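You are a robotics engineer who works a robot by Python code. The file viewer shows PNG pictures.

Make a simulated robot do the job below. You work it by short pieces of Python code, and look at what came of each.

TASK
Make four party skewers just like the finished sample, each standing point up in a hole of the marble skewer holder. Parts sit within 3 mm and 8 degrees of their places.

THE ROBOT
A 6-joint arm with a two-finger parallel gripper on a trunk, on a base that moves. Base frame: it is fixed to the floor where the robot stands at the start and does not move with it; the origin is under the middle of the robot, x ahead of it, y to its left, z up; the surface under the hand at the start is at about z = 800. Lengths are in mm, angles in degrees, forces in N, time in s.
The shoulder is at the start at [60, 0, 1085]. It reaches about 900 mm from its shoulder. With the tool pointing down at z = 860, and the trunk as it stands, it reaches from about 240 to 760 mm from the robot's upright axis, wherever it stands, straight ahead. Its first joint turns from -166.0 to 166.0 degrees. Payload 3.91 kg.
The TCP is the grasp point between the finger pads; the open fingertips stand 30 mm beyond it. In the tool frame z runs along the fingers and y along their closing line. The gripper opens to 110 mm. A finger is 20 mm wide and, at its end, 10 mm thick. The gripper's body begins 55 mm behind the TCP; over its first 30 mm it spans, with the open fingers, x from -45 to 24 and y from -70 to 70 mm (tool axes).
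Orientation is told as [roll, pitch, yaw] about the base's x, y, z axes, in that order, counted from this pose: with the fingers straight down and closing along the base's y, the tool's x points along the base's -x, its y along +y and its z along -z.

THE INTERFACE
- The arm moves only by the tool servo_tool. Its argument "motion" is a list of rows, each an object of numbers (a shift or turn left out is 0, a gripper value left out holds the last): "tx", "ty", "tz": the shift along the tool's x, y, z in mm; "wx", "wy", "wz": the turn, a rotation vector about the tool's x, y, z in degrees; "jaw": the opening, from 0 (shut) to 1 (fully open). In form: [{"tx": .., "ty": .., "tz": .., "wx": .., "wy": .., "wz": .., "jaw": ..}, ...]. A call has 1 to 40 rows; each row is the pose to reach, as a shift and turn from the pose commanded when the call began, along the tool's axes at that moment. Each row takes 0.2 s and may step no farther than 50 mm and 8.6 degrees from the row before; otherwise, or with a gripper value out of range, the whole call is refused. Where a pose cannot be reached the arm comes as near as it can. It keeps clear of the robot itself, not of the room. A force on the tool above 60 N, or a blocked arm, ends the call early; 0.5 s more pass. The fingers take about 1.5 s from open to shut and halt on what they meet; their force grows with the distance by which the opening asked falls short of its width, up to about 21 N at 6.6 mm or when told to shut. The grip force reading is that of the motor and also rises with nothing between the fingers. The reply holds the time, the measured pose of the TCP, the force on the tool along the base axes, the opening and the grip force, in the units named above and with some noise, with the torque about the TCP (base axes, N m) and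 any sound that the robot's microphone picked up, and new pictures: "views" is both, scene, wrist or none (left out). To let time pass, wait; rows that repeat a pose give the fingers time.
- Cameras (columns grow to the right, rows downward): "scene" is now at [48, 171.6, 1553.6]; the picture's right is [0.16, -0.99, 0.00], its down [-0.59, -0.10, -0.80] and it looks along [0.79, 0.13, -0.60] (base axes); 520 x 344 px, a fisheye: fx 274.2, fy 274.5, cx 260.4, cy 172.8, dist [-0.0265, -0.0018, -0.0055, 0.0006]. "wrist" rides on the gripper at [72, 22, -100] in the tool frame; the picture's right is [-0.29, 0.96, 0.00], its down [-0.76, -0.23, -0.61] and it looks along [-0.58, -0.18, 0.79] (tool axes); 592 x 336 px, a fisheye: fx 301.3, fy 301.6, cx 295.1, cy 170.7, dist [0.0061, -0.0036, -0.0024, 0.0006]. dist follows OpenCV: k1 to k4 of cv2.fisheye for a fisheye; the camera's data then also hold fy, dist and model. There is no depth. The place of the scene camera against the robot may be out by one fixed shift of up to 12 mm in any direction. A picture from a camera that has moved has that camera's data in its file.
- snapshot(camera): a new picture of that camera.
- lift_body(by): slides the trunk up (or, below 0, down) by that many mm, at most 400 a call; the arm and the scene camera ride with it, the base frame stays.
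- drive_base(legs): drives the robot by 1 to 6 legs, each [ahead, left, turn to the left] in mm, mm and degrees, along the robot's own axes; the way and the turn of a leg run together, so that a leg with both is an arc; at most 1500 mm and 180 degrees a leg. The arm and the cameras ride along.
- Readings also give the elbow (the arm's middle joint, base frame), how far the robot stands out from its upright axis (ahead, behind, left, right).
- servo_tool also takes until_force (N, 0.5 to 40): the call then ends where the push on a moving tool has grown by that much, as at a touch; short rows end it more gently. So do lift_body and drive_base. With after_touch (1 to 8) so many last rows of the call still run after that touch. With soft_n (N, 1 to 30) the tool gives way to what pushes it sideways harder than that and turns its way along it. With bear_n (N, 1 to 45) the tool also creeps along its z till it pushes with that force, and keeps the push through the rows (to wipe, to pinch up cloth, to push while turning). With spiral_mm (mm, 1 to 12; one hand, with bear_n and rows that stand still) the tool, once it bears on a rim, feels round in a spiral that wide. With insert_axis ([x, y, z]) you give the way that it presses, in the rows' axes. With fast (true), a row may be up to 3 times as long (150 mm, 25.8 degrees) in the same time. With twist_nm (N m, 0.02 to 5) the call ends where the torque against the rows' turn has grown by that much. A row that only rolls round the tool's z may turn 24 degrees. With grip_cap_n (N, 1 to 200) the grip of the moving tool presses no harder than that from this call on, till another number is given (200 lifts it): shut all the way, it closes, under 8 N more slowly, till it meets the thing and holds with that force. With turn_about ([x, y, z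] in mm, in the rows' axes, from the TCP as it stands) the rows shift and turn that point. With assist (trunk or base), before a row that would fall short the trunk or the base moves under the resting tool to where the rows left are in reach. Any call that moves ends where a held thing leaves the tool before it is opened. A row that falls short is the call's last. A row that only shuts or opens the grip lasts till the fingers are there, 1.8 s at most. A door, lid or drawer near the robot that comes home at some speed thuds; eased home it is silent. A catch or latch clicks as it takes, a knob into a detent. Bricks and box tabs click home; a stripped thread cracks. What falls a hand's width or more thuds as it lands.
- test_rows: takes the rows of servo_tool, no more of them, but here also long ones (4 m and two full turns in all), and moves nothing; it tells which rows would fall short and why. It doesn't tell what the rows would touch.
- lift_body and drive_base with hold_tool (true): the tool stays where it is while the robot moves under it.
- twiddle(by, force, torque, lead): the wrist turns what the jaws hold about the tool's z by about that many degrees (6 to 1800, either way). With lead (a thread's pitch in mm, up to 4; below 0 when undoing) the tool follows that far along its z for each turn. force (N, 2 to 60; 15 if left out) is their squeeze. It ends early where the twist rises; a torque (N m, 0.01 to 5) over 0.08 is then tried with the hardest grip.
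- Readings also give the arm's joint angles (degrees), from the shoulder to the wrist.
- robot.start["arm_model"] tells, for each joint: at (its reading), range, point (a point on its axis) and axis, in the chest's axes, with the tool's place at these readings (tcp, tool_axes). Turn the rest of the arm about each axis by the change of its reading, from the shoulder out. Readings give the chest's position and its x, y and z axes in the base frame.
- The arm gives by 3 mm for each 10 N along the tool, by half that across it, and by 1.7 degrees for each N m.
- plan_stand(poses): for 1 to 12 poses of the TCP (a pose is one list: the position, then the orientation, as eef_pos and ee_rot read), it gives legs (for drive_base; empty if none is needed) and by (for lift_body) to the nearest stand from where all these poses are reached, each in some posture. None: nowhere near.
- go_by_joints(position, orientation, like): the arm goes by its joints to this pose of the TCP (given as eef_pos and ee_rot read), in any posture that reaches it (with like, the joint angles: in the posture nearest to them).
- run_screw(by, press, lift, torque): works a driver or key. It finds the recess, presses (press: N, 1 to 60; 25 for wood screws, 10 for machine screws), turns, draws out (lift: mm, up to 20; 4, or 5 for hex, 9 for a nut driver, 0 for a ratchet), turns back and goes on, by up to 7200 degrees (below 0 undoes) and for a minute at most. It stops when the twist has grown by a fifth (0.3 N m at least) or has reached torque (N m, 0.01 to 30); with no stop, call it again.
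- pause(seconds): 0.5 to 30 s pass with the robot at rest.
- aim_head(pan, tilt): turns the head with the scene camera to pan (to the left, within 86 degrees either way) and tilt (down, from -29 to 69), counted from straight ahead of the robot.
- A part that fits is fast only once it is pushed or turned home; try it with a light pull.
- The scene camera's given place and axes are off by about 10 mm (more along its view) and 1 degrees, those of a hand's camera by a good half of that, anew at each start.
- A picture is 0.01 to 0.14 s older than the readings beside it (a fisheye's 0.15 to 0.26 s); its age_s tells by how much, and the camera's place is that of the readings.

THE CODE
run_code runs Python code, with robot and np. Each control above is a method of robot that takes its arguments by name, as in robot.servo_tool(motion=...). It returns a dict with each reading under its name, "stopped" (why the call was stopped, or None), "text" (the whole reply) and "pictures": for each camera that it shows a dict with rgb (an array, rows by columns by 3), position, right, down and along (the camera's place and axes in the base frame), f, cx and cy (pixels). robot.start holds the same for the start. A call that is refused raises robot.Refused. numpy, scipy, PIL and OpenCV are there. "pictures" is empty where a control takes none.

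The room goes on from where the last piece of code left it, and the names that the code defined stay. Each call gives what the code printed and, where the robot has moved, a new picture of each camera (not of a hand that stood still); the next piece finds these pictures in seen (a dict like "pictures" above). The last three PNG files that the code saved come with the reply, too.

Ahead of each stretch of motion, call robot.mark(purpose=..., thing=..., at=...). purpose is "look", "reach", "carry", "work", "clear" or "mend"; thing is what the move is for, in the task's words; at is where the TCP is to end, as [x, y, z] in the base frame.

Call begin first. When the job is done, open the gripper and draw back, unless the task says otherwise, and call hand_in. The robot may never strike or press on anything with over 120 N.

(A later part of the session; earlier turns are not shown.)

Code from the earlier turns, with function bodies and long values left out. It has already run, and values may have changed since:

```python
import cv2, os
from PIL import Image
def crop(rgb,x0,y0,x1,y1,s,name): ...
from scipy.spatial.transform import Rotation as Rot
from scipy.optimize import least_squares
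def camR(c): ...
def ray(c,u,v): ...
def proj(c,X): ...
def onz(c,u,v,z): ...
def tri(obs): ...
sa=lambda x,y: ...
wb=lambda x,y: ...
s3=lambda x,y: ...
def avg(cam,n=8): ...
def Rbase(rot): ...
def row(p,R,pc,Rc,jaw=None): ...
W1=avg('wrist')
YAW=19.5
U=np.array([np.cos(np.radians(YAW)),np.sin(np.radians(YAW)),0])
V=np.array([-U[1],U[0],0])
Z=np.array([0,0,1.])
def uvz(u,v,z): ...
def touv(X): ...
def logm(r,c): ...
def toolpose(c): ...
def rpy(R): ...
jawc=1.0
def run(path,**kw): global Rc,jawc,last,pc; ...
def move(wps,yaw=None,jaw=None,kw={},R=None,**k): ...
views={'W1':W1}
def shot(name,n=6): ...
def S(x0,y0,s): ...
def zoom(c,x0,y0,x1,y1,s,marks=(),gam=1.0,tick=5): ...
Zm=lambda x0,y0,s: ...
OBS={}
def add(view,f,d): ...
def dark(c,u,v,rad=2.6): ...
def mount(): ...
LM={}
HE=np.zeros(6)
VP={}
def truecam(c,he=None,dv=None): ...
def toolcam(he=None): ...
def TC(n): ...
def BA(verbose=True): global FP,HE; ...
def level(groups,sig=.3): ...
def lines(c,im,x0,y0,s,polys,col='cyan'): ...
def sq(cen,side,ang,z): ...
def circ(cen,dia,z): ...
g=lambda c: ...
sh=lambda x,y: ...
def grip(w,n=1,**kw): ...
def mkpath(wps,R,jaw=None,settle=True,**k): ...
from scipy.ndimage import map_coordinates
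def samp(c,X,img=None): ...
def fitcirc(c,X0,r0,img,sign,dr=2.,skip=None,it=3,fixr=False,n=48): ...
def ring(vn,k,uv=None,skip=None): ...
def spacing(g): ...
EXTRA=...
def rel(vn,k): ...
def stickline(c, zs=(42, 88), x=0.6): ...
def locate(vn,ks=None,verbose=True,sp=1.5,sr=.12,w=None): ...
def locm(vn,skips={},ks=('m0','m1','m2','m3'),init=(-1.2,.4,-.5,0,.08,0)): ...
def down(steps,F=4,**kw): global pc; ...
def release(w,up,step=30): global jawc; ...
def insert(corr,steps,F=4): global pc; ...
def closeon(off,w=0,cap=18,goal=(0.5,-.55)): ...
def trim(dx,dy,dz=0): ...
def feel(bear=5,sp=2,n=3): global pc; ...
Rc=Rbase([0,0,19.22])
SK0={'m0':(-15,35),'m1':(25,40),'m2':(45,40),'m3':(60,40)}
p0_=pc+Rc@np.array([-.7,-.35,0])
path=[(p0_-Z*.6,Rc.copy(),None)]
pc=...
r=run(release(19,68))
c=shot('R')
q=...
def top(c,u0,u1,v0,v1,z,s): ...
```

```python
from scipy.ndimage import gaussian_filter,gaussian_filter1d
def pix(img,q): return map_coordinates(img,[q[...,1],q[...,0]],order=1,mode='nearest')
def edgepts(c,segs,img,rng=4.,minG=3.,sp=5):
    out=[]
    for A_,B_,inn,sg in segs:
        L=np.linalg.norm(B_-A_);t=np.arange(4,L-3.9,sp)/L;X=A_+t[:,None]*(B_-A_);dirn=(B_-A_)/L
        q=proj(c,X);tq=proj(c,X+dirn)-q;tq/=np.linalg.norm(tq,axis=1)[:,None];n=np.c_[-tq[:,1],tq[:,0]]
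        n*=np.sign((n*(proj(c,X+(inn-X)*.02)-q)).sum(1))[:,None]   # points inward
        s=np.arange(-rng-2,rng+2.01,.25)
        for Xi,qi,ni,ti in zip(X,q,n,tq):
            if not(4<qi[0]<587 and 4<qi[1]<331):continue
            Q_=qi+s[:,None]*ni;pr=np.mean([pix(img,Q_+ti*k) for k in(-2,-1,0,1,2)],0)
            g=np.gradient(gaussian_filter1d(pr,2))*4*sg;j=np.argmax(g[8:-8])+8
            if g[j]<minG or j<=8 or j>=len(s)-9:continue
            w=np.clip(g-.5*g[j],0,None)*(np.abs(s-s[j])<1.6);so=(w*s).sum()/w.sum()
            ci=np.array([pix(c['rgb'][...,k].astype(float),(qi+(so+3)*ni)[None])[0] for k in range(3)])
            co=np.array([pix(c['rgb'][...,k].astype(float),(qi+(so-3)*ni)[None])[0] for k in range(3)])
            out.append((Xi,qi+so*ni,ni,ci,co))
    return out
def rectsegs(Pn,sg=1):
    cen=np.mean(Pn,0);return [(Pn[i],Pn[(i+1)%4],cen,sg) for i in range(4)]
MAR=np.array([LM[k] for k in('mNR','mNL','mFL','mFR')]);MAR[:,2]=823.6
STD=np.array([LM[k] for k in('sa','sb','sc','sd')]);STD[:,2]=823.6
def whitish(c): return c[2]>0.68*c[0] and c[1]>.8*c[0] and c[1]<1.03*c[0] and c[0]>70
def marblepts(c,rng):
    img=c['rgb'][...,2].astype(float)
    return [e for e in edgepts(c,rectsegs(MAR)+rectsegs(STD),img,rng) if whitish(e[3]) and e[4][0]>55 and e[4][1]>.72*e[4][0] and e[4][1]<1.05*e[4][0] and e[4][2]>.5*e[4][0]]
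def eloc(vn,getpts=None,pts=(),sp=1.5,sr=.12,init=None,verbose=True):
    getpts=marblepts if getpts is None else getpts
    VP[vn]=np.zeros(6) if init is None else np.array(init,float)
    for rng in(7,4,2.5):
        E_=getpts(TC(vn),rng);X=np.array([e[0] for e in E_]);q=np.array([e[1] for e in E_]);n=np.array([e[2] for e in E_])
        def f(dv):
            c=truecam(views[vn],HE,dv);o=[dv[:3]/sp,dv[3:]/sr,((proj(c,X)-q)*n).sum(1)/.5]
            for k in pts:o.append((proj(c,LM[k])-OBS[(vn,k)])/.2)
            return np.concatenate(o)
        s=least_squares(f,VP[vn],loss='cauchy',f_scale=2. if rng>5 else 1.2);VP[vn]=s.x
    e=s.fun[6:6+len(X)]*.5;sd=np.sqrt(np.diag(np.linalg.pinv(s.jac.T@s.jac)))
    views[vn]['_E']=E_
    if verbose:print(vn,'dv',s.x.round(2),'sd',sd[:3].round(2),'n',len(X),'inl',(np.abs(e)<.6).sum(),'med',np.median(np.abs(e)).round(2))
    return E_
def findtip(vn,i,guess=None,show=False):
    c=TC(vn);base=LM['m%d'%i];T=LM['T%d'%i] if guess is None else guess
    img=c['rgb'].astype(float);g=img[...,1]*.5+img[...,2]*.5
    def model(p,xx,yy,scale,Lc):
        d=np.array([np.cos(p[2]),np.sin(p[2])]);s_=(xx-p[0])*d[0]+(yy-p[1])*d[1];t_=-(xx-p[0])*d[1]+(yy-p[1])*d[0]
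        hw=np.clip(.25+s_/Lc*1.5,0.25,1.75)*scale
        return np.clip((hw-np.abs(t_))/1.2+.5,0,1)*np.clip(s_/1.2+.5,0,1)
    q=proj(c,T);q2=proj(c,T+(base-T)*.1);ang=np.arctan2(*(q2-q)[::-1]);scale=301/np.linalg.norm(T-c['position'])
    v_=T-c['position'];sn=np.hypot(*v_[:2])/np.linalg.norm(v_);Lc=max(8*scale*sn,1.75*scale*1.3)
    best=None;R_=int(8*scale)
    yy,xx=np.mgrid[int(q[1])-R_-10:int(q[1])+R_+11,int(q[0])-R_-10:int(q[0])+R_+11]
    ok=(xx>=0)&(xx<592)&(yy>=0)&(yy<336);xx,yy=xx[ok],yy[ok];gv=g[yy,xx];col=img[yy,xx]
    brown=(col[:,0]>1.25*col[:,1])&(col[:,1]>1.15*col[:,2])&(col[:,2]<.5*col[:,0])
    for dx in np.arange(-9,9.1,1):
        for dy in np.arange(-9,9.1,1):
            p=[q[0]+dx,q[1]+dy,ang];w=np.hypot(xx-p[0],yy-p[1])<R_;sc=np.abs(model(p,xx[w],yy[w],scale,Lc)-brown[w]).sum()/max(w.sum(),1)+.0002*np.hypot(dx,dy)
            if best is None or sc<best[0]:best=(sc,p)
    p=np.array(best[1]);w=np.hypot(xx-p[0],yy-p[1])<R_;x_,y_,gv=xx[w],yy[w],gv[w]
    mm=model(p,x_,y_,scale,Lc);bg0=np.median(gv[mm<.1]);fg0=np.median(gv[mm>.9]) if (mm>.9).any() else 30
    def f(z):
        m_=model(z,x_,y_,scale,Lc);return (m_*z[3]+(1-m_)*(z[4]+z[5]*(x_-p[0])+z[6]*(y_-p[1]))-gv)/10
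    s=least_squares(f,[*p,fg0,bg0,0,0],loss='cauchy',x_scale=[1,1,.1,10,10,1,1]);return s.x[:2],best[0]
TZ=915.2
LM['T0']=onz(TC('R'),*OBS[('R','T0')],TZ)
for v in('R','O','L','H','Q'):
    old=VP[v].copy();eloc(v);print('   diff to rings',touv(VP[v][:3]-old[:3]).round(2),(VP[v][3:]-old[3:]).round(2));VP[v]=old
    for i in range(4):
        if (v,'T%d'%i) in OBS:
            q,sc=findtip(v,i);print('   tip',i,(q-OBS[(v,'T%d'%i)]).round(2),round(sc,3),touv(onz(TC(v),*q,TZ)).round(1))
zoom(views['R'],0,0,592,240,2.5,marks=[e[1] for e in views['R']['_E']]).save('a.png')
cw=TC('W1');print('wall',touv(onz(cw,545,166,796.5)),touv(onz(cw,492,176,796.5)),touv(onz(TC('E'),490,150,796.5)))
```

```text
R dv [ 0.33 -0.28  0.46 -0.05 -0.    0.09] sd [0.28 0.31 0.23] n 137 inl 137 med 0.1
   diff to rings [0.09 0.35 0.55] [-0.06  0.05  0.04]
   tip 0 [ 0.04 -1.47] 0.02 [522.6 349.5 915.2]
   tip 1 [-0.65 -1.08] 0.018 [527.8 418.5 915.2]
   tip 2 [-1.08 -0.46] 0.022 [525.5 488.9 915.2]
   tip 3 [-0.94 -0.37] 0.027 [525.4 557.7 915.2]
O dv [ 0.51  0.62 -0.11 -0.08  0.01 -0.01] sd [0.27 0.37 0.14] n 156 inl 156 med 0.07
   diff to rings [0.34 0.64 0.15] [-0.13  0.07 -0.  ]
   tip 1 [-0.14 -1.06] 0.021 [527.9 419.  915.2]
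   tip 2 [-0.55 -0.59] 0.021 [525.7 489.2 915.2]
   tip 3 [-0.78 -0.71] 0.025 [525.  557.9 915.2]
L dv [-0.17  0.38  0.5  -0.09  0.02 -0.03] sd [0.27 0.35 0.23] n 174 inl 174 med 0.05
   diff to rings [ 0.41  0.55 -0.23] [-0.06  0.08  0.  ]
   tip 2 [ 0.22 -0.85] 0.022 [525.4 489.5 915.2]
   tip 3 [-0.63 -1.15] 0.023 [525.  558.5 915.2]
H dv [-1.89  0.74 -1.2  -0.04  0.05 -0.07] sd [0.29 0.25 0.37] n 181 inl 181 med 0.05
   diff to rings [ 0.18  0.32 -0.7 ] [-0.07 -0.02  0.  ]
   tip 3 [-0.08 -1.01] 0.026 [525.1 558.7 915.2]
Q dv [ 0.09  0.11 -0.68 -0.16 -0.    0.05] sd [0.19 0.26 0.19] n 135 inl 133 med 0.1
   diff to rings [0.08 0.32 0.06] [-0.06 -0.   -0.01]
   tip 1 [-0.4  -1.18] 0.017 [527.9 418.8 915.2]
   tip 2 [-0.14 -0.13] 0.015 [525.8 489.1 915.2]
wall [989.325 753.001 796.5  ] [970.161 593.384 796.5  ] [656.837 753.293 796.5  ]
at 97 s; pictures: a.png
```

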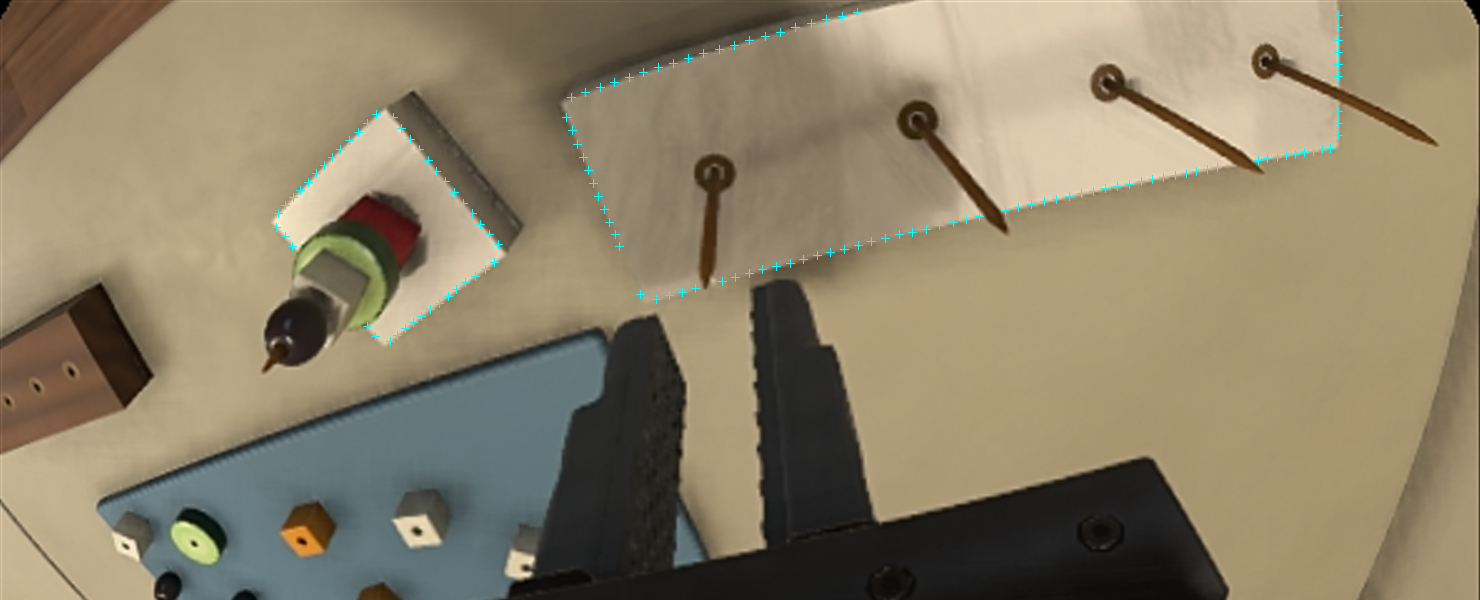

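```python
TZ=914.3;BZ=807.5
pc=pc+uvz(0,1.2,-.7)
rect=lambda x,y:(900-y/3,290-x/3)
cw0,cw1=TC('W0'),TC('W1')
def fromrect(c,x,y): return proj(c,uvz(*rect(x,y),828))
for k,(p,q) in dict(k1=((1079,742),(1087,745)),k2=((911,657),(914,657))).items():
    X,rr=tri([(cw0,*fromrect(cw0,*p)),(cw1,*fromrect(cw1,*q))]);print(k,touv(X));LM[k]=X
for k,p in dict(k3=(703,298),k4=(810,61)).items(): LM[k]=onz(cw1,*fromrect(cw1,*p),829.5);print(k,touv(LM[k]))
for k,p in dict(g1=(603,166),g2=(586,386)).items(): LM[k]=onz(cw1,*fromrect(cw1,*p),829.5)
e1_,e2_=[touv(onz(cw0,*fromrect(cw0,*p),BZ)) for p in((898,297),(968,288))];print(e1_,e2_)
LM['r3']=uvz((e1_[0]+e2_[0])/2+12.9,(e1_[1]+e2_[1])/2+1.6,833.5);print(touv(LM['r3']))
PY=dict(r1=23,r2=-33,r3=7,r4=5.5,w1=45,w2=-4,w3=48,w4=36)
PW=dict(r=26,c=37,w=20,k=18,g=18,o=20);PH=dict(r=26,c=12,w=20,k=22.5,g=22.5,o=20)
onboard=set('r1 r2 r3 r4 c1 c2 c3 c4 w1 w2 w3 w4 k1 k2 k3 k4 g1 g2 o1 o2'.split())
def outline(k):
    cen=touv(LM[k])[:2]
    if k[0] in'rwo':
        P_=touv(np.array(sq(cen,PW[k[0]],PY.get(k,3),0)))[:,:2];return np.concatenate([np.linspace(P_[i],P_[i+1],8) for i in range(4)])
    return touv(np.array(circ(cen,PW[k[0]],0)))[:,:2]
def clearance(k,yaw,w):
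    a_=np.radians(yaw);f=np.array([np.cos(a_),np.sin(a_)]);l=np.array([-f[1],f[0]]);cen=touv(LM[k])[:2];best=(99,None)
    for o in onboard-{k}:
        q=outline(o)-cen;x,y=np.abs(q@f),np.abs(q@l)
        th_=10 if PH[o[0]]<(24 if k[0] in 'ck' else 30) else 15
        d=np.hypot(np.clip(x-10,0,None),np.clip(np.maximum(w/2-y,y-w/2-th_),0,None)).min()
        if d<best[0]:best=(round(d,1),o)
    return best
for k in sorted(onboard):
    if k[0] in'rw':print(k,[(y,clearance(k,y,PW[k[0]]+16)) for y in(PY[k],PY[k]-90 if PY[k]>0 else PY[k]+90)])
    elif k[0] in'ck':print(k,[(y,clearance(k,y,PW[k[0]]+16)) for y in(0,28,55)])
PLY=28.5
g=touv(LM['r1']);tgt=uvz(g[0],g[1],880)
robot.mark(purpose='reach',thing='red cube',at=[float(x) for x in uvz(g[0],g[1],850.5)])
r=move([uvz(600,322,962),tgt+Z*40,tgt],yaw=23,jaw=42,rad=40,step=44,jspan=(0,.7),rspan=(0,.8))
c=shot('r1a');cc=TC('r1a')
zoom(c,100,0,500,260,3.5,marks=[proj(cc,LM[k]) for k in onboard],gam=.8).save('a.png')
```

```text
k1 [650.527 -68.991 831.511]
k2 [680.414 -13.666 829.107]
k3 [799.632  56.571 829.5  ]
k4 [878.325  21.043 829.5  ]
[821.849 -10.278 807.5  ] [825.008 -34.849 807.5  ]
[836.329 -20.963 833.5  ]
c1 [(0, (np.float64(7.6), 'w1')), (28, (np.float64(20.2), 'w1')), (55, (np.float64(14.3), 'k2'))]
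c2 [(0, (np.float64(7.0), 'c3')), (28, (np.float64(19.1), 'w3')), (55, (np.float64(6.0), 'w3'))]
c3 [(0, (np.float64(7.0), 'c2')), (28, (np.float64(19.5), 'c2')), (55, (np.float64(18.6), 'r1'))]
c4 [(0, (np.float64(25.9), 'k3')), (28, (np.float64(18.2), 'r3')), (55, (np.float64(3.1), 'r3'))]
k1 [(0, (np.float64(22.3), 'w1')), (28, (np.float64(12.7), 'w1')), (55, (np.float64(4.8), 'w1'))]
k2 [(0, (np.float64(0.0), 'r4')), (28, (np.float64(0.0), 'r4')), (55, (np.float64(3.8), 'r4'))]
k3 [(0, (np.float64(13.6), 'g2')), (28, (np.float64(12.1), 'g2')), (55, (np.float64(10.9), 'g2'))]
k4 [(0, (np.float64(20.0), 'r3')), (28, (np.float64(30.8), 'r3')), (55, (np.float64(31.1), 'r3'))]
r1 [(23, (np.float64(6.8), 'r2')), (-67, (np.float64(26.7), 'c3'))]
r2 [(-33, (np.float64(16.9), 'w4')), (57, (np.float64(11.6), 'r1'))]
r3 [(7, (np.float64(25.7), 'c4')), (-83, (np.float64(4.4), 'c4'))]
r4 [(5.5, (np.float64(5.5), 'k2')), (-84.5, (np.float64(9.5), 'k1'))]
w1 [(45, (np.float64(9.8), 'k1')), (-45, (np.float64(9.6), 'c1'))]
w2 [(-4, (np.float64(18.5), 'w3')), (86, (np.float64(22.5), 'w3'))]
w3 [(48, (np.float64(9.6), 'c2')), (-42, (np.float64(14.6), 'w2'))]
w4 [(36, (np.float64(32.3), 'c2')), (-54, (np.float64(14.6), 'r2'))]
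t 100.1 n 12 cmd [831.6 233.  880. ] err [ 1.03 -1.07  0.37] rot [-0.07 -0.12 42.41] F [0.1, 0.2, 0.2] w 41.9 g 0.1
at 100 s; pictures: scene, wrist, a.png
```

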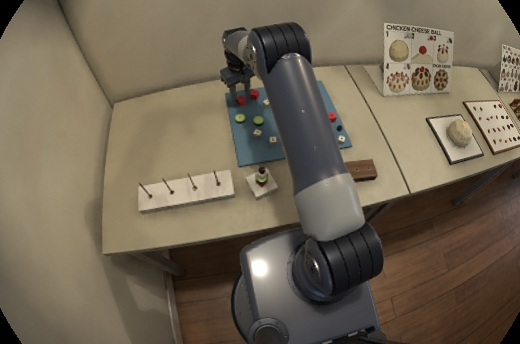

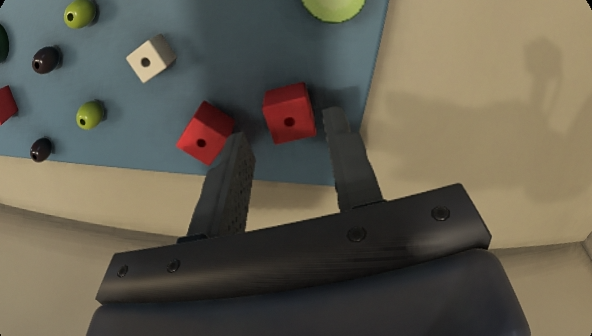

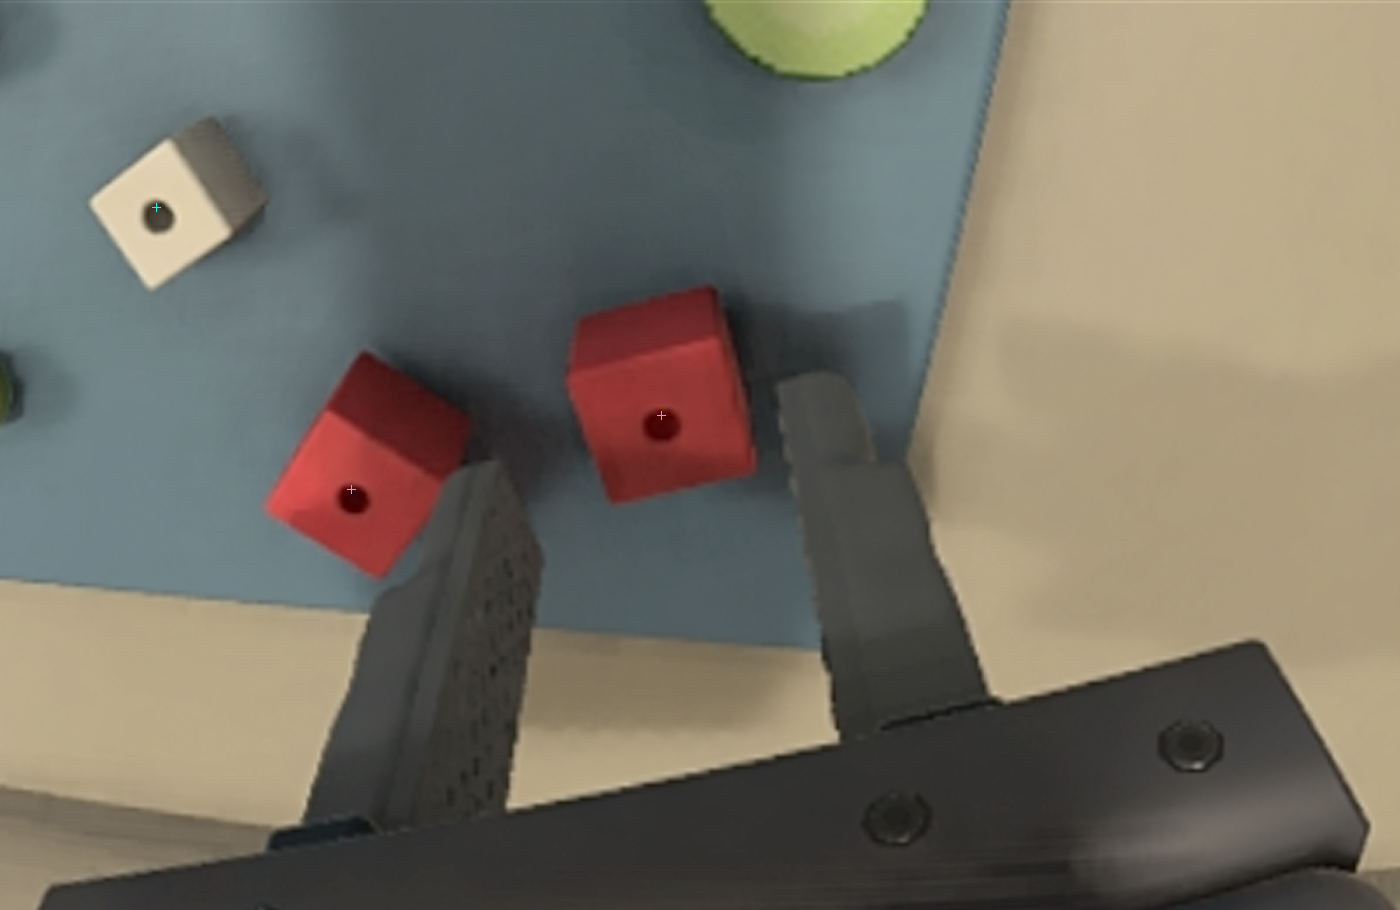

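```python
def hole(vn,k,c=None,X0=None,search=7):
    c=TC(vn) if c is None else c;X0=LM[k] if X0 is None else X0
    img=c['rgb'].astype(float);img=img[...,0] if k[0] in'ro' else img[...,1]
    if search:
        gs=np.arange(-search,search+.1,.5);G=X0+gs[:,None,None]*U+gs[None,:,None]*V
        th=np.linspace(0,2*np.pi,12,endpoint=False);D=np.cos(th)[:,None]*U+np.sin(th)[:,None]*V
        inner=pix(img,proj(c,G[:,:,None,:]+1.5*D)).mean(2);outer=np.percentile(pix(img,proj(c,G[:,:,None,:]+4.6*D)),20,axis=2)
        j=np.unravel_index(np.argmax(outer-inner),inner.shape);X0=G[j]
    X,r_,e=fitcirc(c,X0,2.9,img,1,dr=1.6,n=32);return X,r_,e
def cubefit(c,k,X0,yaw0,fixs=None):
    # top-face edges against whatever is outside, in the top plane
    img=c['rgb'].astype(float);side=PW[k[0]];X=np.array(X0,float);yaw=yaw0;s_=side
    for rng in(3,1.6,1.2):
        pts=[];
        for i in range(4):
            a_=np.radians(yaw+90*i);n=np.cos(a_)*U+np.sin(a_)*V;t=np.cross(Z,n)
            for o in np.linspace(-.36,.36,9)*side:
                rr=np.linspace(-rng,rng,25);pr=samp(c,X+t*o+(s_/2+rr)[:,None]*n);g=np.linalg.norm(np.gradient(pr,axis=0),axis=1)
                j=g.argmax()
                if 1<j<23 and g[j]/(rr[1]-rr[0])>8:
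                    w=np.clip(g-.6*g[j],0,None)*(np.abs(np.arange(25)-j)<7);pts.append((i,X+t*o+(s_/2+(w*rr).sum()/w.sum())*n))
        I=np.array([p[0] for p in pts]);Pn=touv(np.array([p[1] for p in pts]))[:,:2];c0=touv(X)
        def f(p):
            a_=np.radians(p[2]+90*I);return np.r_[(Pn[:,0]-p[0])*np.cos(a_)+(Pn[:,1]-p[1])*np.sin(a_)-p[3]/2,(p[3]-side)*.02]
        s=least_squares(f,[c0[0],c0[1],yaw,s_],loss='cauchy',f_scale=.2);X=uvz(s.x[0],s.x[1],X[2]);yaw,s_=s.x[2:]
    return X,yaw,s_,len(pts)
vn='r1a';cc=TC(vn)
for k in('r1','r2','w4'):
    X,r_,e=hole(vn,k);OBS[(vn,k)]=proj(cc,X);X2,yw,s_,n=cubefit(cc,k,X,PY[k]);print(k,touv(X).round(2),round(r_,2),round(e,2),touv(X2).round(2),round(yw,1),round(s_,2),n);PY[k]=yw
zoom(cc,0,0,200,180,6,marks=[proj(cc,LM[k]) for k in onboard],gam=.6).save('a.png')
zoom(W1,190,150,260,230,12,gam=.6).save('b.png')
```

```text
r1 [833.32 233.18 833.48] 3.07 0.06 [833.12 233.26 833.48] 21.9 25.76 32
r2 [852.86 180.59 833.51] 2.95 0.05 [852.67 180.58 833.51] -32.5 25.42 36
w4 [803.92 146.14 827.19] 2.96 0.08 [803.79 146.24 827.19] 32.6 19.6 36
at 100 s; pictures: a.png, b.png
```

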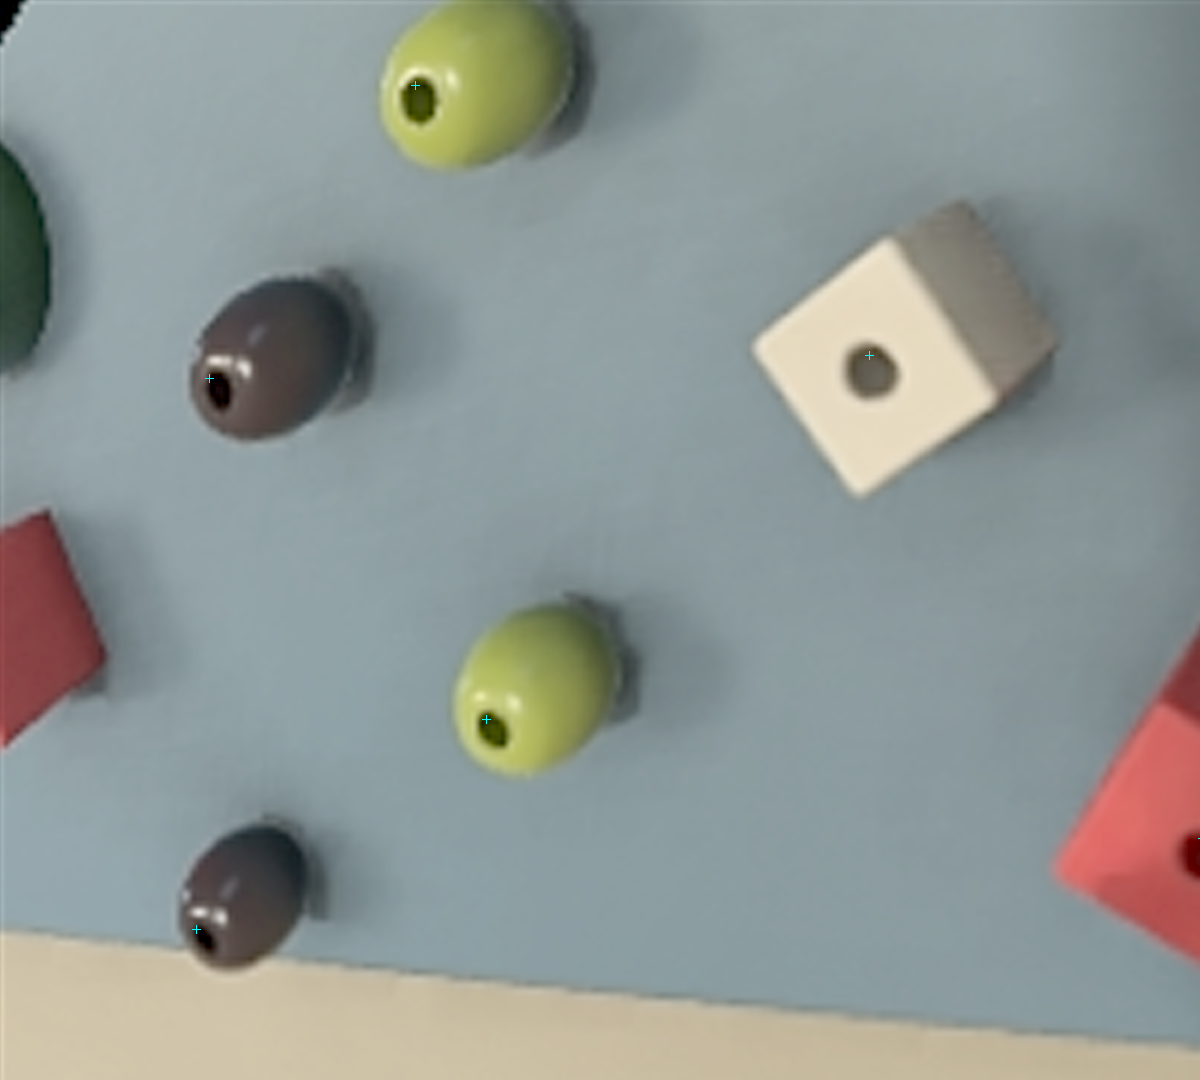

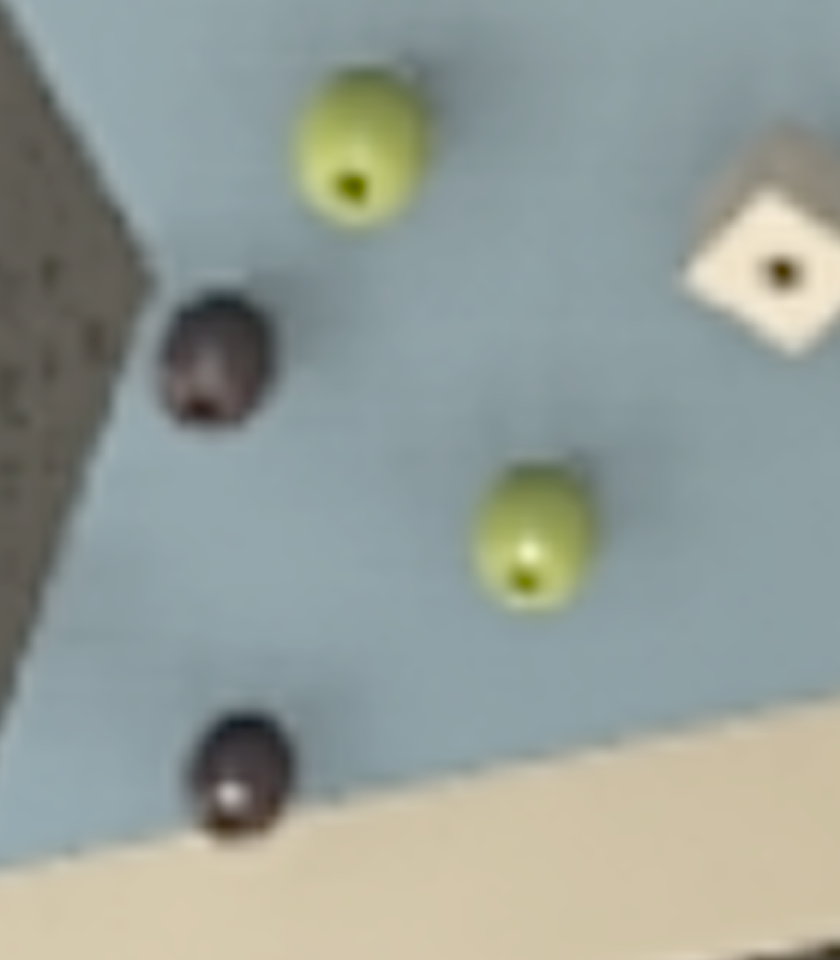

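```python
add('r1a',Zm(0,0,6),dict(g2=(419,99),g1=(493,729),k3=(218,389),k4=(204,938)))
add('W1',Zm(190,150,12),dict(g2=(351,186),g1=(525,581),k3=(203,408),k4=(227,823)))
for k,(p,q) in dict(k1=((1079,742),(1087,745)),k2=((911,657),(914,657))).items():
    OBS[('W0',k)]=fromrect(cw0,*p);OBS[('W1',k)]=fromrect(cw1,*q)
EXTRA=EXTRA[:1]+[level([['k1','k2','k3','k4','g1','g2']],.4)]
keepT={k:LM[k].copy() for k in LM if k[0] in'Tms'}
HEold=HE.copy();VPold=dict(VP)
BA(False);print(HE,HEold,VP['r1a'])
for k in sorted(onboard):print(k,touv(LM[k]).round(1),end='; ')
print();print({k:(LM[k]-keepT[k]).round(2) for k in('m0','m3','mFL','sa')})
q=rel('r1a','r1');print(q)
```

```text
[ 4.243  3.529 -6.505 -0.647 -0.042 -0.497] [ 4.102  3.538 -6.564 -0.647  0.012 -0.484] [-1.026 -0.448 -0.056 -0.024 -0.01  -0.05 ]
c1 [622.   -3.9 819.4]; c2 [735.1 189.9 819.4]; c3 [758.2 248.2 819.5]; c4 [782.1 -14.  819.5]; g1 [843.3  90.6 829.7]; g2 [770.6  96.  829.8]; k1 [651.6 -69.7 830.1]; k2 [680.5 -13.6 829.7]; k3 [799.6  58.1 829.9]; k4 [878.2  22.2 829.7]; o1 [632.6  89.2 827. ]; o2 [698.9  90.8 827.2]; r1 [832.2 233.1 833.4]; r2 [851.7 180.5 833.4]; r3 [836.3 -21.  833.5]; r4 [699.6 -57.1 833.5]; w1 [605.3 -58.5 827.2]; w2 [642.3 161.8 827.2]; w3 [679.7 204.4 827.3]; w4 [802.7 146.1 827.2]; 
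{'m0': array([ 0.14,  0.08, -0.06]), 'm3': array([ 0.07,  0.11, -0.06]), 'mFL': array([ 0.07,  0.14, -0.04]), 'sa': array([ 0.17,  0.05, -0.12])}
[-1.06   0.926 46.891]
at 100 s; pictures: none, as the robot has not moved
```

```python
MAR=np.array([LM[k] for k in('mNR','mNL','mFL','mFR')]);MAR[:,2]=823.55
STD=np.array([LM[k] for k in('sa','sb','sc','sd')]);STD[:,2]=823.55
BZ=807.4
def godown(q,ztop,dyaw=0,goal=(0,-.55),cap=7):
    global jawc
    p=pc+Rc@np.array([q[0]-goal[0],q[1]-goal[1],0]);p[2]=pc[2]-(q[2]-ztop)
    R=Rot.from_euler('z',dyaw,degrees=True).as_matrix()@Rc;d=pc[2]-p[2]
    path=mkpath([p+Z*d*.55,p] if d>8 else [p],R,step=14,rspan=(0,.5))
    path.append((p,R,0.));return run(path,grip_cap_n=cap)
r=godown(q,17,-1);print(r['text'])
c=shot('r1b');cc=TC('r1b')
zoom(c,100,0,500,260,3.5,marks=[proj(cc,LM[k]) for k in onboard],gam=.8).save('a.png')
```

```text
t 102.6 n 5 cmd [832.  234.8 850.1] err [ 0.36  1.13 -1.45] rot [ 0.04  0.26 41.61] F [-0.4, -0.3, 0.1] w 25.8 g 6.9 
time_s: 102.6
eef_pos: [706.2, 497.8, 851.3]
ee_rot: [0.1, 0.4, 41.5]
ft_force: [-0.4, -0.3, 0.1]
ft_torque: [-0.02, -0.04, 0.02]
gripper_width: 25.8
grip_force: 6.9
joint angles: [-8.0, 71.2, 0.0, 44.6, 0.0, 64.4, -13.9]
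elbow: [448.9, 363.5, 1229.1]
joints allow a turn about the tool's z of: [180.0, -150.0]
trunk travel left (down, up): [-525.0, 65.0]
robot x, y, heading: [94.3, 188.5, 19.8]
stands out: [727.0, 296.0, 296.0, 296.0]
chest position: [97.9, 188.2, 1085.7]
chest axes: [[0.9415, 0.3369, -0.0014], [-0.3369, 0.9415, -0.0007], [0.0011, 0.0011, 1.0]]
head pan, tilt: [-12.0, 62.0]
at 103 s; pictures: scene, wrist, a.png
```

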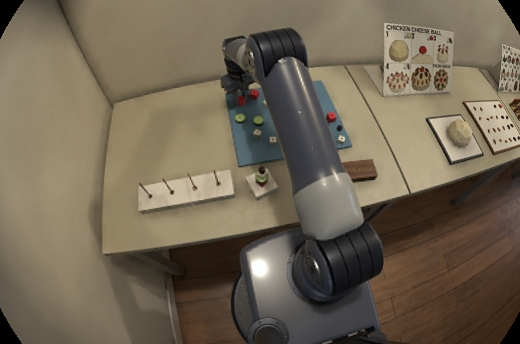

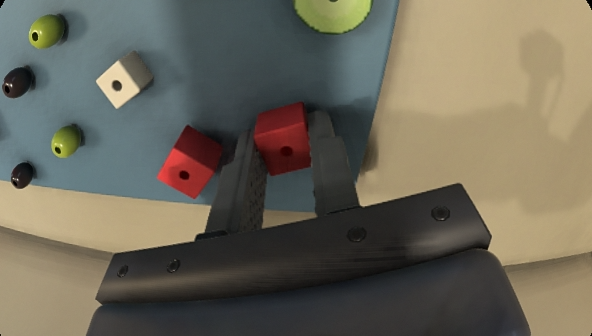

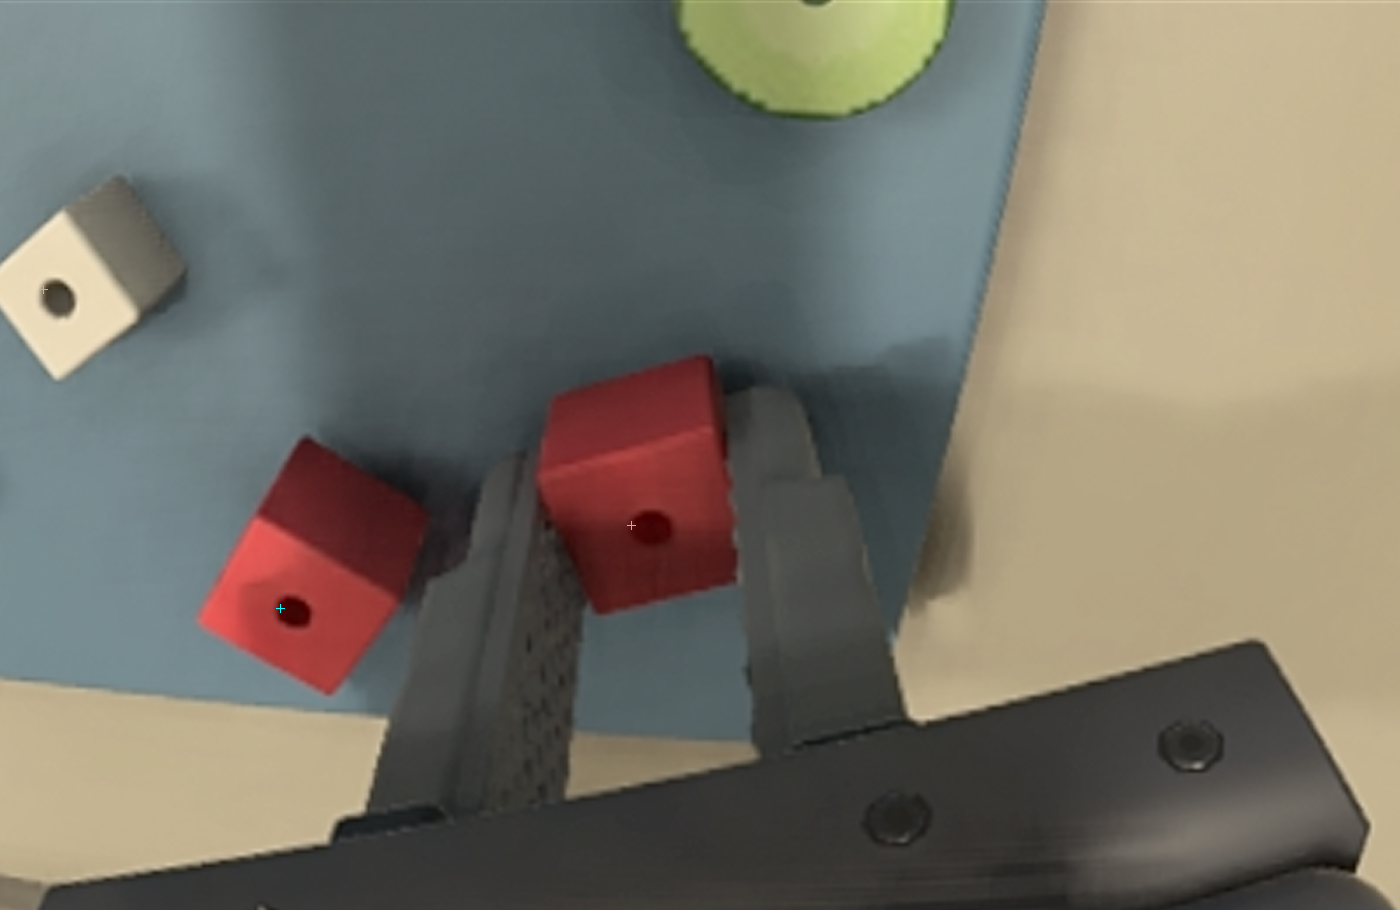

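```python
def visible(c,X,margin=9):
    q=proj(c,X);return margin<q[0]<592-margin and margin<q[1]<253-(q[0]-110)*.2-margin
def bloc(vn,skip=(),verbose=True):
    VP[vn]=np.zeros(6);c=TC(vn);good=[]
    for k in sorted(onboard-set(skip)):
        if k[0]=='k' or not visible(c,LM[k]) or np.linalg.norm(LM[k]-c['position'])>330:continue
        try:X,r_,e=hole(vn,k,search=5)
        except Exception:continue
        col=samp(c,(X+4.8*np.array([U,-U,V,-V]))).min(0)
        ok=e<.16 and 2.2<r_<3.4 and col.max()>55
        if ok:OBS[(vn,k)]=proj(c,X);good.append(k)
        else:OBS.pop((vn,k),None)
    if good:locate(vn,good,verbose,sp=1.3,sr=.1)
    if verbose:print(good,end=' ')
    return good
def inhand(vn,k,ztop=None,x0=(0,-.5)):
    tc=toolcam();tc['rgb']=views[vn]['rgb']
    if ztop is None:
        c=TC(vn);ztop=rel(vn,k)[2]
    X,r_,e=hole(vn,k,tc,np.array([x0[0],x0[1],ztop]),search=4);print('in hand',X.round(2),'r',round(r_,2),'e',round(e,2));return X
bloc('r1b',skip=['r1']);IH=inhand('r1b','r1')
for i in range(4):
    Ts=[onz(TC(v),*findtip(v,i)[0],TZ) for v in('R',) ]
    LM['T%d'%i]=np.mean(Ts,0);print(i,touv(LM['T%d'%i]))
def hoverpose(i,k,IH,gap=4.):
    R=Rbase([0,0,YAW+PLY]);T=LM['T%d'%i].copy();T[2]=915.2
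    return T+Z*gap-R@np.array([IH[0],IH[1],IH[2]+PH[k[0]]]),R
def carry(i,k,IH,gap=5.):
    hv,R=hoverpose(i,k,IH,gap);h=touv(hv);p=touv(pc)
    robot.mark(purpose='carry',thing=NAME[k[0]],at=[float(x) for x in hv-Z*(gap+915.2-SEAT[k[0]])])
    up=pc+Z*48;over=hv+Z*22
    d=(up-over)[:2];d/=np.linalg.norm(d);pre=over+np.r_[d*45,0]
    onboard.discard(k)
    return move([up,pre,over,hv],R=R,rad=24,step=44,rspan=(.1,.8))
NAME=dict(r='red cube',c='cucumber slice',w='white cheese cube',k='black olive')
SEAT=dict(r=823.6,c=849.6,w=861.6,k=881.6)
r=carry(3,'r1',IH)
c=shot('r1c');E_=eloc('r1c');cc=TC('r1c');IH2=inhand('r1c','r1',IH[2]);print('tip',rel('r1c','T3'))
zoom(c,0,0,592,260,2.5,marks=[e[1] for e in E_]+[(*proj(cc,LM[k]),'red') for k in('T0','T1','T2','T3','m0','m1','m2','m3')]).save('a.png')
```

```text
r1b dv [-1.33 -1.77  1.84  0.01 -0.02 -0.2 ] res px 0.14 4
['g1', 'g2', 'r2', 'w4'] in hand [-1.21 -0.46 17.06] r 3.03 e 0.07
0 [523.036 349.365 914.3  ]
1 [528.296 418.827 914.3  ]
2 [526.001 489.634 914.3  ]
3 [525.802 558.786 914.3  ]
t 106.3 n 17 cmd [524.5 558.6 963.3] err [-0.2   0.19 -0.41] rot [-0.23 -0.05 47.82] F [0.7, -0.7, 0.1] w 25.8 g 6.4 
r1c dv [ 0.99  0.1  -0.27 -0.33  0.01 -0.1 ] sd [0.27 0.45 0.44] n 144 inl 144 med 0.06
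in hand [-1.31 -0.46 17.06] r 3.03 e 0.05
tip [-0.725  0.324 48.284]
at 106 s; pictures: scene, wrist, a.png
```

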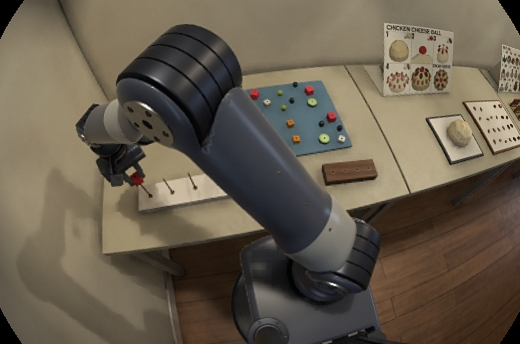

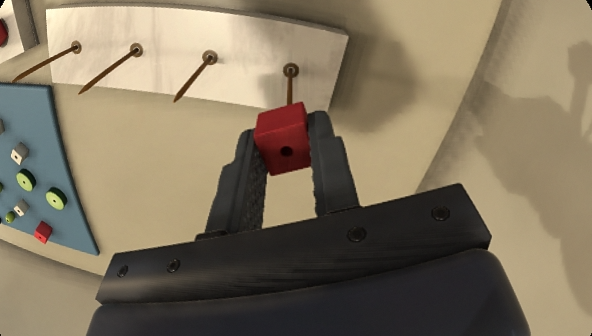

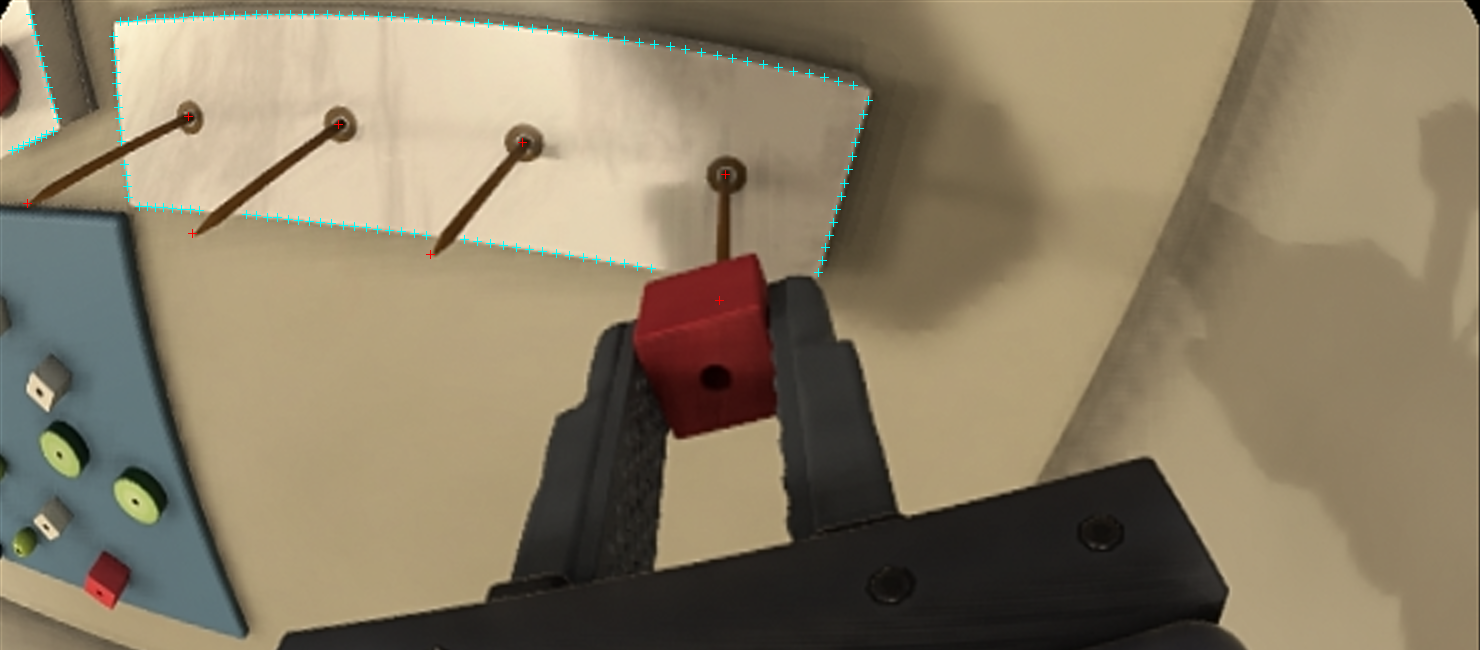

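```python
def skipdir(vn,k):
    d=touv(LM[k]-TC(vn)['position']);return (np.degrees(np.arctan2(d[1],d[0])),38)
bare={0,1,2,3}
def mloc(vn,own=None,tips=True):
    eloc(vn,verbose=False);pts=[];c=TC(vn)
    for i in range(4):
        k='m%d'%i
        if i in bare and visible(c,LM[k],12):
            _,r_,e=ring(vn,k,None,skipdir(vn,k))
            if e<.2 and 6.5<r_<7.2:pts.append(k)
        k='T%d'%i
        if tips and i!=own and i not in done and visible(c,LM[k],14):
            q,sc=findtip(vn,i)
            if sc<.06 and np.hypot(*(q-proj(c,LM[k])))<3:OBS[(vn,k)]=q;pts.append(k)
    eloc(vn,pts=pts,init=VP[vn],sr=.2);c=TC(vn);print('  ',{k:(proj(c,LM[k])-OBS[(vn,k)]).round(1).tolist() for k in pts})
done=set()
for v in('R','O'):
    mloc(v,tips=False)
    for i in range(0 if v=='R' else 1,4):print(i,touv(onz(TC(v),*findtip(v,i)[0],TZ)).round(2),end=' ')
    print()
mloc('r1c',tips=False);print(rel('r1c','T3'))
for i in range(3):print(i,touv(onz(TC('r1c'),*findtip('r1c',i)[0],TZ)).round(2),end=' ')
print()
for i in range(3):
    X,rr=tri([(TC(v),*findtip(v,i)[0]) for v in('R','r1c')]);print(touv(X),rr)
```

```text
R dv [ 0.43 -0.54  0.25  0.02 -0.02  0.11] sd [0.37 0.27 0.17] n 137 inl 137 med 0.11
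   {'m0': [-0.1, -0.1], 'm1': [-0.1, -0.0], 'm2': [-0.1, 0.0], 'm3': [-0.0, 0.0]}
0 [523.24 349.35 914.3 ] 1 [528.43 418.97 914.3 ] 2 [525.92 489.71 914.3 ] 3 [525.83 559.32 914.3 ] 
O dv [ 0.71  0.18 -0.18  0.02  0.04  0.02] sd [0.36 0.3  0.14] n 156 inl 156 med 0.12
   {'m0': [-0.1, -0.1], 'm1': [-0.1, 0.1], 'm2': [-0.2, -0.0], 'm3': [-0.1, 0.0]}
1 [528.72 419.   914.3 ] 2 [526.36 489.65 914.3 ] 3 [525.65 558.8  914.3 ] 
r1c dv [ 1.37 -0.69  0.51 -0.16  0.2  -0.05] sd [0.52 0.33 0.41] n 144 inl 144 med 0.09
   {'m0': [-0.1, -0.1], 'm1': [-0.1, -0.1], 'm2': [-0.1, -0.1], 'm3': [-0.1, -0.1]}
[-1.053  0.926 49.06 ]
0 [527.02 340.51 914.3 ] 1 [528.78 418.63 914.3 ] 2 [526.06 489.7  914.3 ] 
[521.619 350.565 921.377] [array([0.864, 2.707]), array([ 0.172, -2.133])]
[528.456 418.917 914.59 ] [array([0.071, 0.263]), array([ 0.028, -0.235])]
[525.979 489.718 914.319] [array([0.024, 0.096]), array([ 0.014, -0.102])]
at 106 s; pictures: none, as the robot has not moved
```

```python
def thread(vn,i,k,IH,F=3.,over=2.5,bias=(0,0)):
    q=rel(vn,'T%d'%i);tipz=q[2]-(915.2-TZ);bot=IH[2]+PH[k[0]];gap=tipz-bot
    corr=q[:2]-IH[:2]+bias;tot=gap+915.2-SEAT[k[0]]
    print('gap %.1f corr %s total %.1f'%(gap,corr.round(2),tot))
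    p0_=pc+Rc@np.array([corr[0],corr[1],0]);p0_[2]=pc[2]
    lean=LM['m%d'%i]-LM['T%d'%i];lean[2]=0
    zs=[max(gap-3.5,.5)];zs+=[zs[0]+2,zs[0]+4.5,zs[0]+7.5,zs[0]+11]
    while zs[-1]<tot-11:zs.append(zs[-1]+min(5,tot-6-zs[-1]))
    zs+=list(np.linspace(zs[-1],tot+over,int(np.ceil((tot+over-zs[-1])/1.6))+1)[1:])
    # once the tip is in the hole, steer toward the skewer's foot so that it ends upright
    path=[(p0_-Z*d+lean*np.clip((d-gap-6)/14,0,1),Rc.copy(),None) for d in zs];z0=pc[2]
    r=run(path,until_force=F)
    if r['stopped']:
        zz=(pc[2]+r['eef_pos'][2])/2;d=z0-zz;globals()['pc']=p0_-Z*d+lean*np.clip((d-gap-6)/14,0,1)
    print('went %.1f of %.1f'%(z0-pc[2],tot));return z0-pc[2]-tot
LM['T0']=uvz(523.2,349.35,TZ);LM['T1']=uvz(528.6,418.9,TZ);LM['T2']=uvz(526.05,489.7,TZ);LM['T3']=uvz(525.75,558.95,TZ)
thread('r1c',3,'r1',IH2);print(last['text'])
c=shot('r1d');bare.discard(3);mloc('r1d',3);cc=TC('r1d');print(touv(cc['tp']));inhand('r1d','r1',IH[2])
zoom(c,150,40,420,250,5,gam=.8).save('a.png')
```

```text
gap 5.1 corr [0.22 1.55] total 96.7
STOPPED stopped in row 28: the force on the tool changed by as much as was asked; the commanded pose now lies on the row's line, as far along as the tool got
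t 112.5 n 28 cmd [523.6 560.5 866.5] err [0. 0. 0.] rot [-0.17 -0.05 47.8 ] F [-0.7, -0.2, 0.7] w 25.8 g 6.0 
went 96.2 of 96.7
time_s: 112.5
eef_pos: [305.0, 701.9, 867.6]
ee_rot: [-0.2, 0.0, 48.0]
ft_force: [-0.7, -0.2, 0.7]
ft_torque: [-0.02, -0.01, 0.0]
gripper_width: 25.8
grip_force: 6.0
joint angles: [-53.2, 55.4, 0.0, 75.7, -0.2, 48.9, 25.2]
elbow: [238.0, 478.4, 1315.3]
joints allow a turn about the tool's z of: [140.0, -190.0]
trunk travel left (down, up): [-525.0, 65.0]
robot x, y, heading: [94.3, 188.5, 19.8]
stands out: [427.0, 296.0, 475.0, 296.0]
chest position: [96.7, 189.0, 1084.3]
chest axes: [[0.9415, 0.3369, -0.0005], [-0.3369, 0.9415, -0.0015], [0.0, 0.0016, 1.0]]
head pan, tilt: [-12.0, 62.0]
stopped in row 28: the force on the tool changed by as much as was asked; the commanded pose now lies on the row's line, as far along as the tool got
r1d dv [-0.16 -1.53 -0.75 -0.06 -0.13 -0.06] sd [0.09 0.07 0.1 ] n 93 inl 91 med 0.06
   {'m1': [-0.8, -0.1], 'm2': [-0.9, -0.1], 'T2': [-0.0, -0.1]}
[522.909 559.116 865.775]
in hand [-0.43 -0.33 17.06] r 2.27 e 0.11
at 113 s; pictures: scene, wrist, a.png
```

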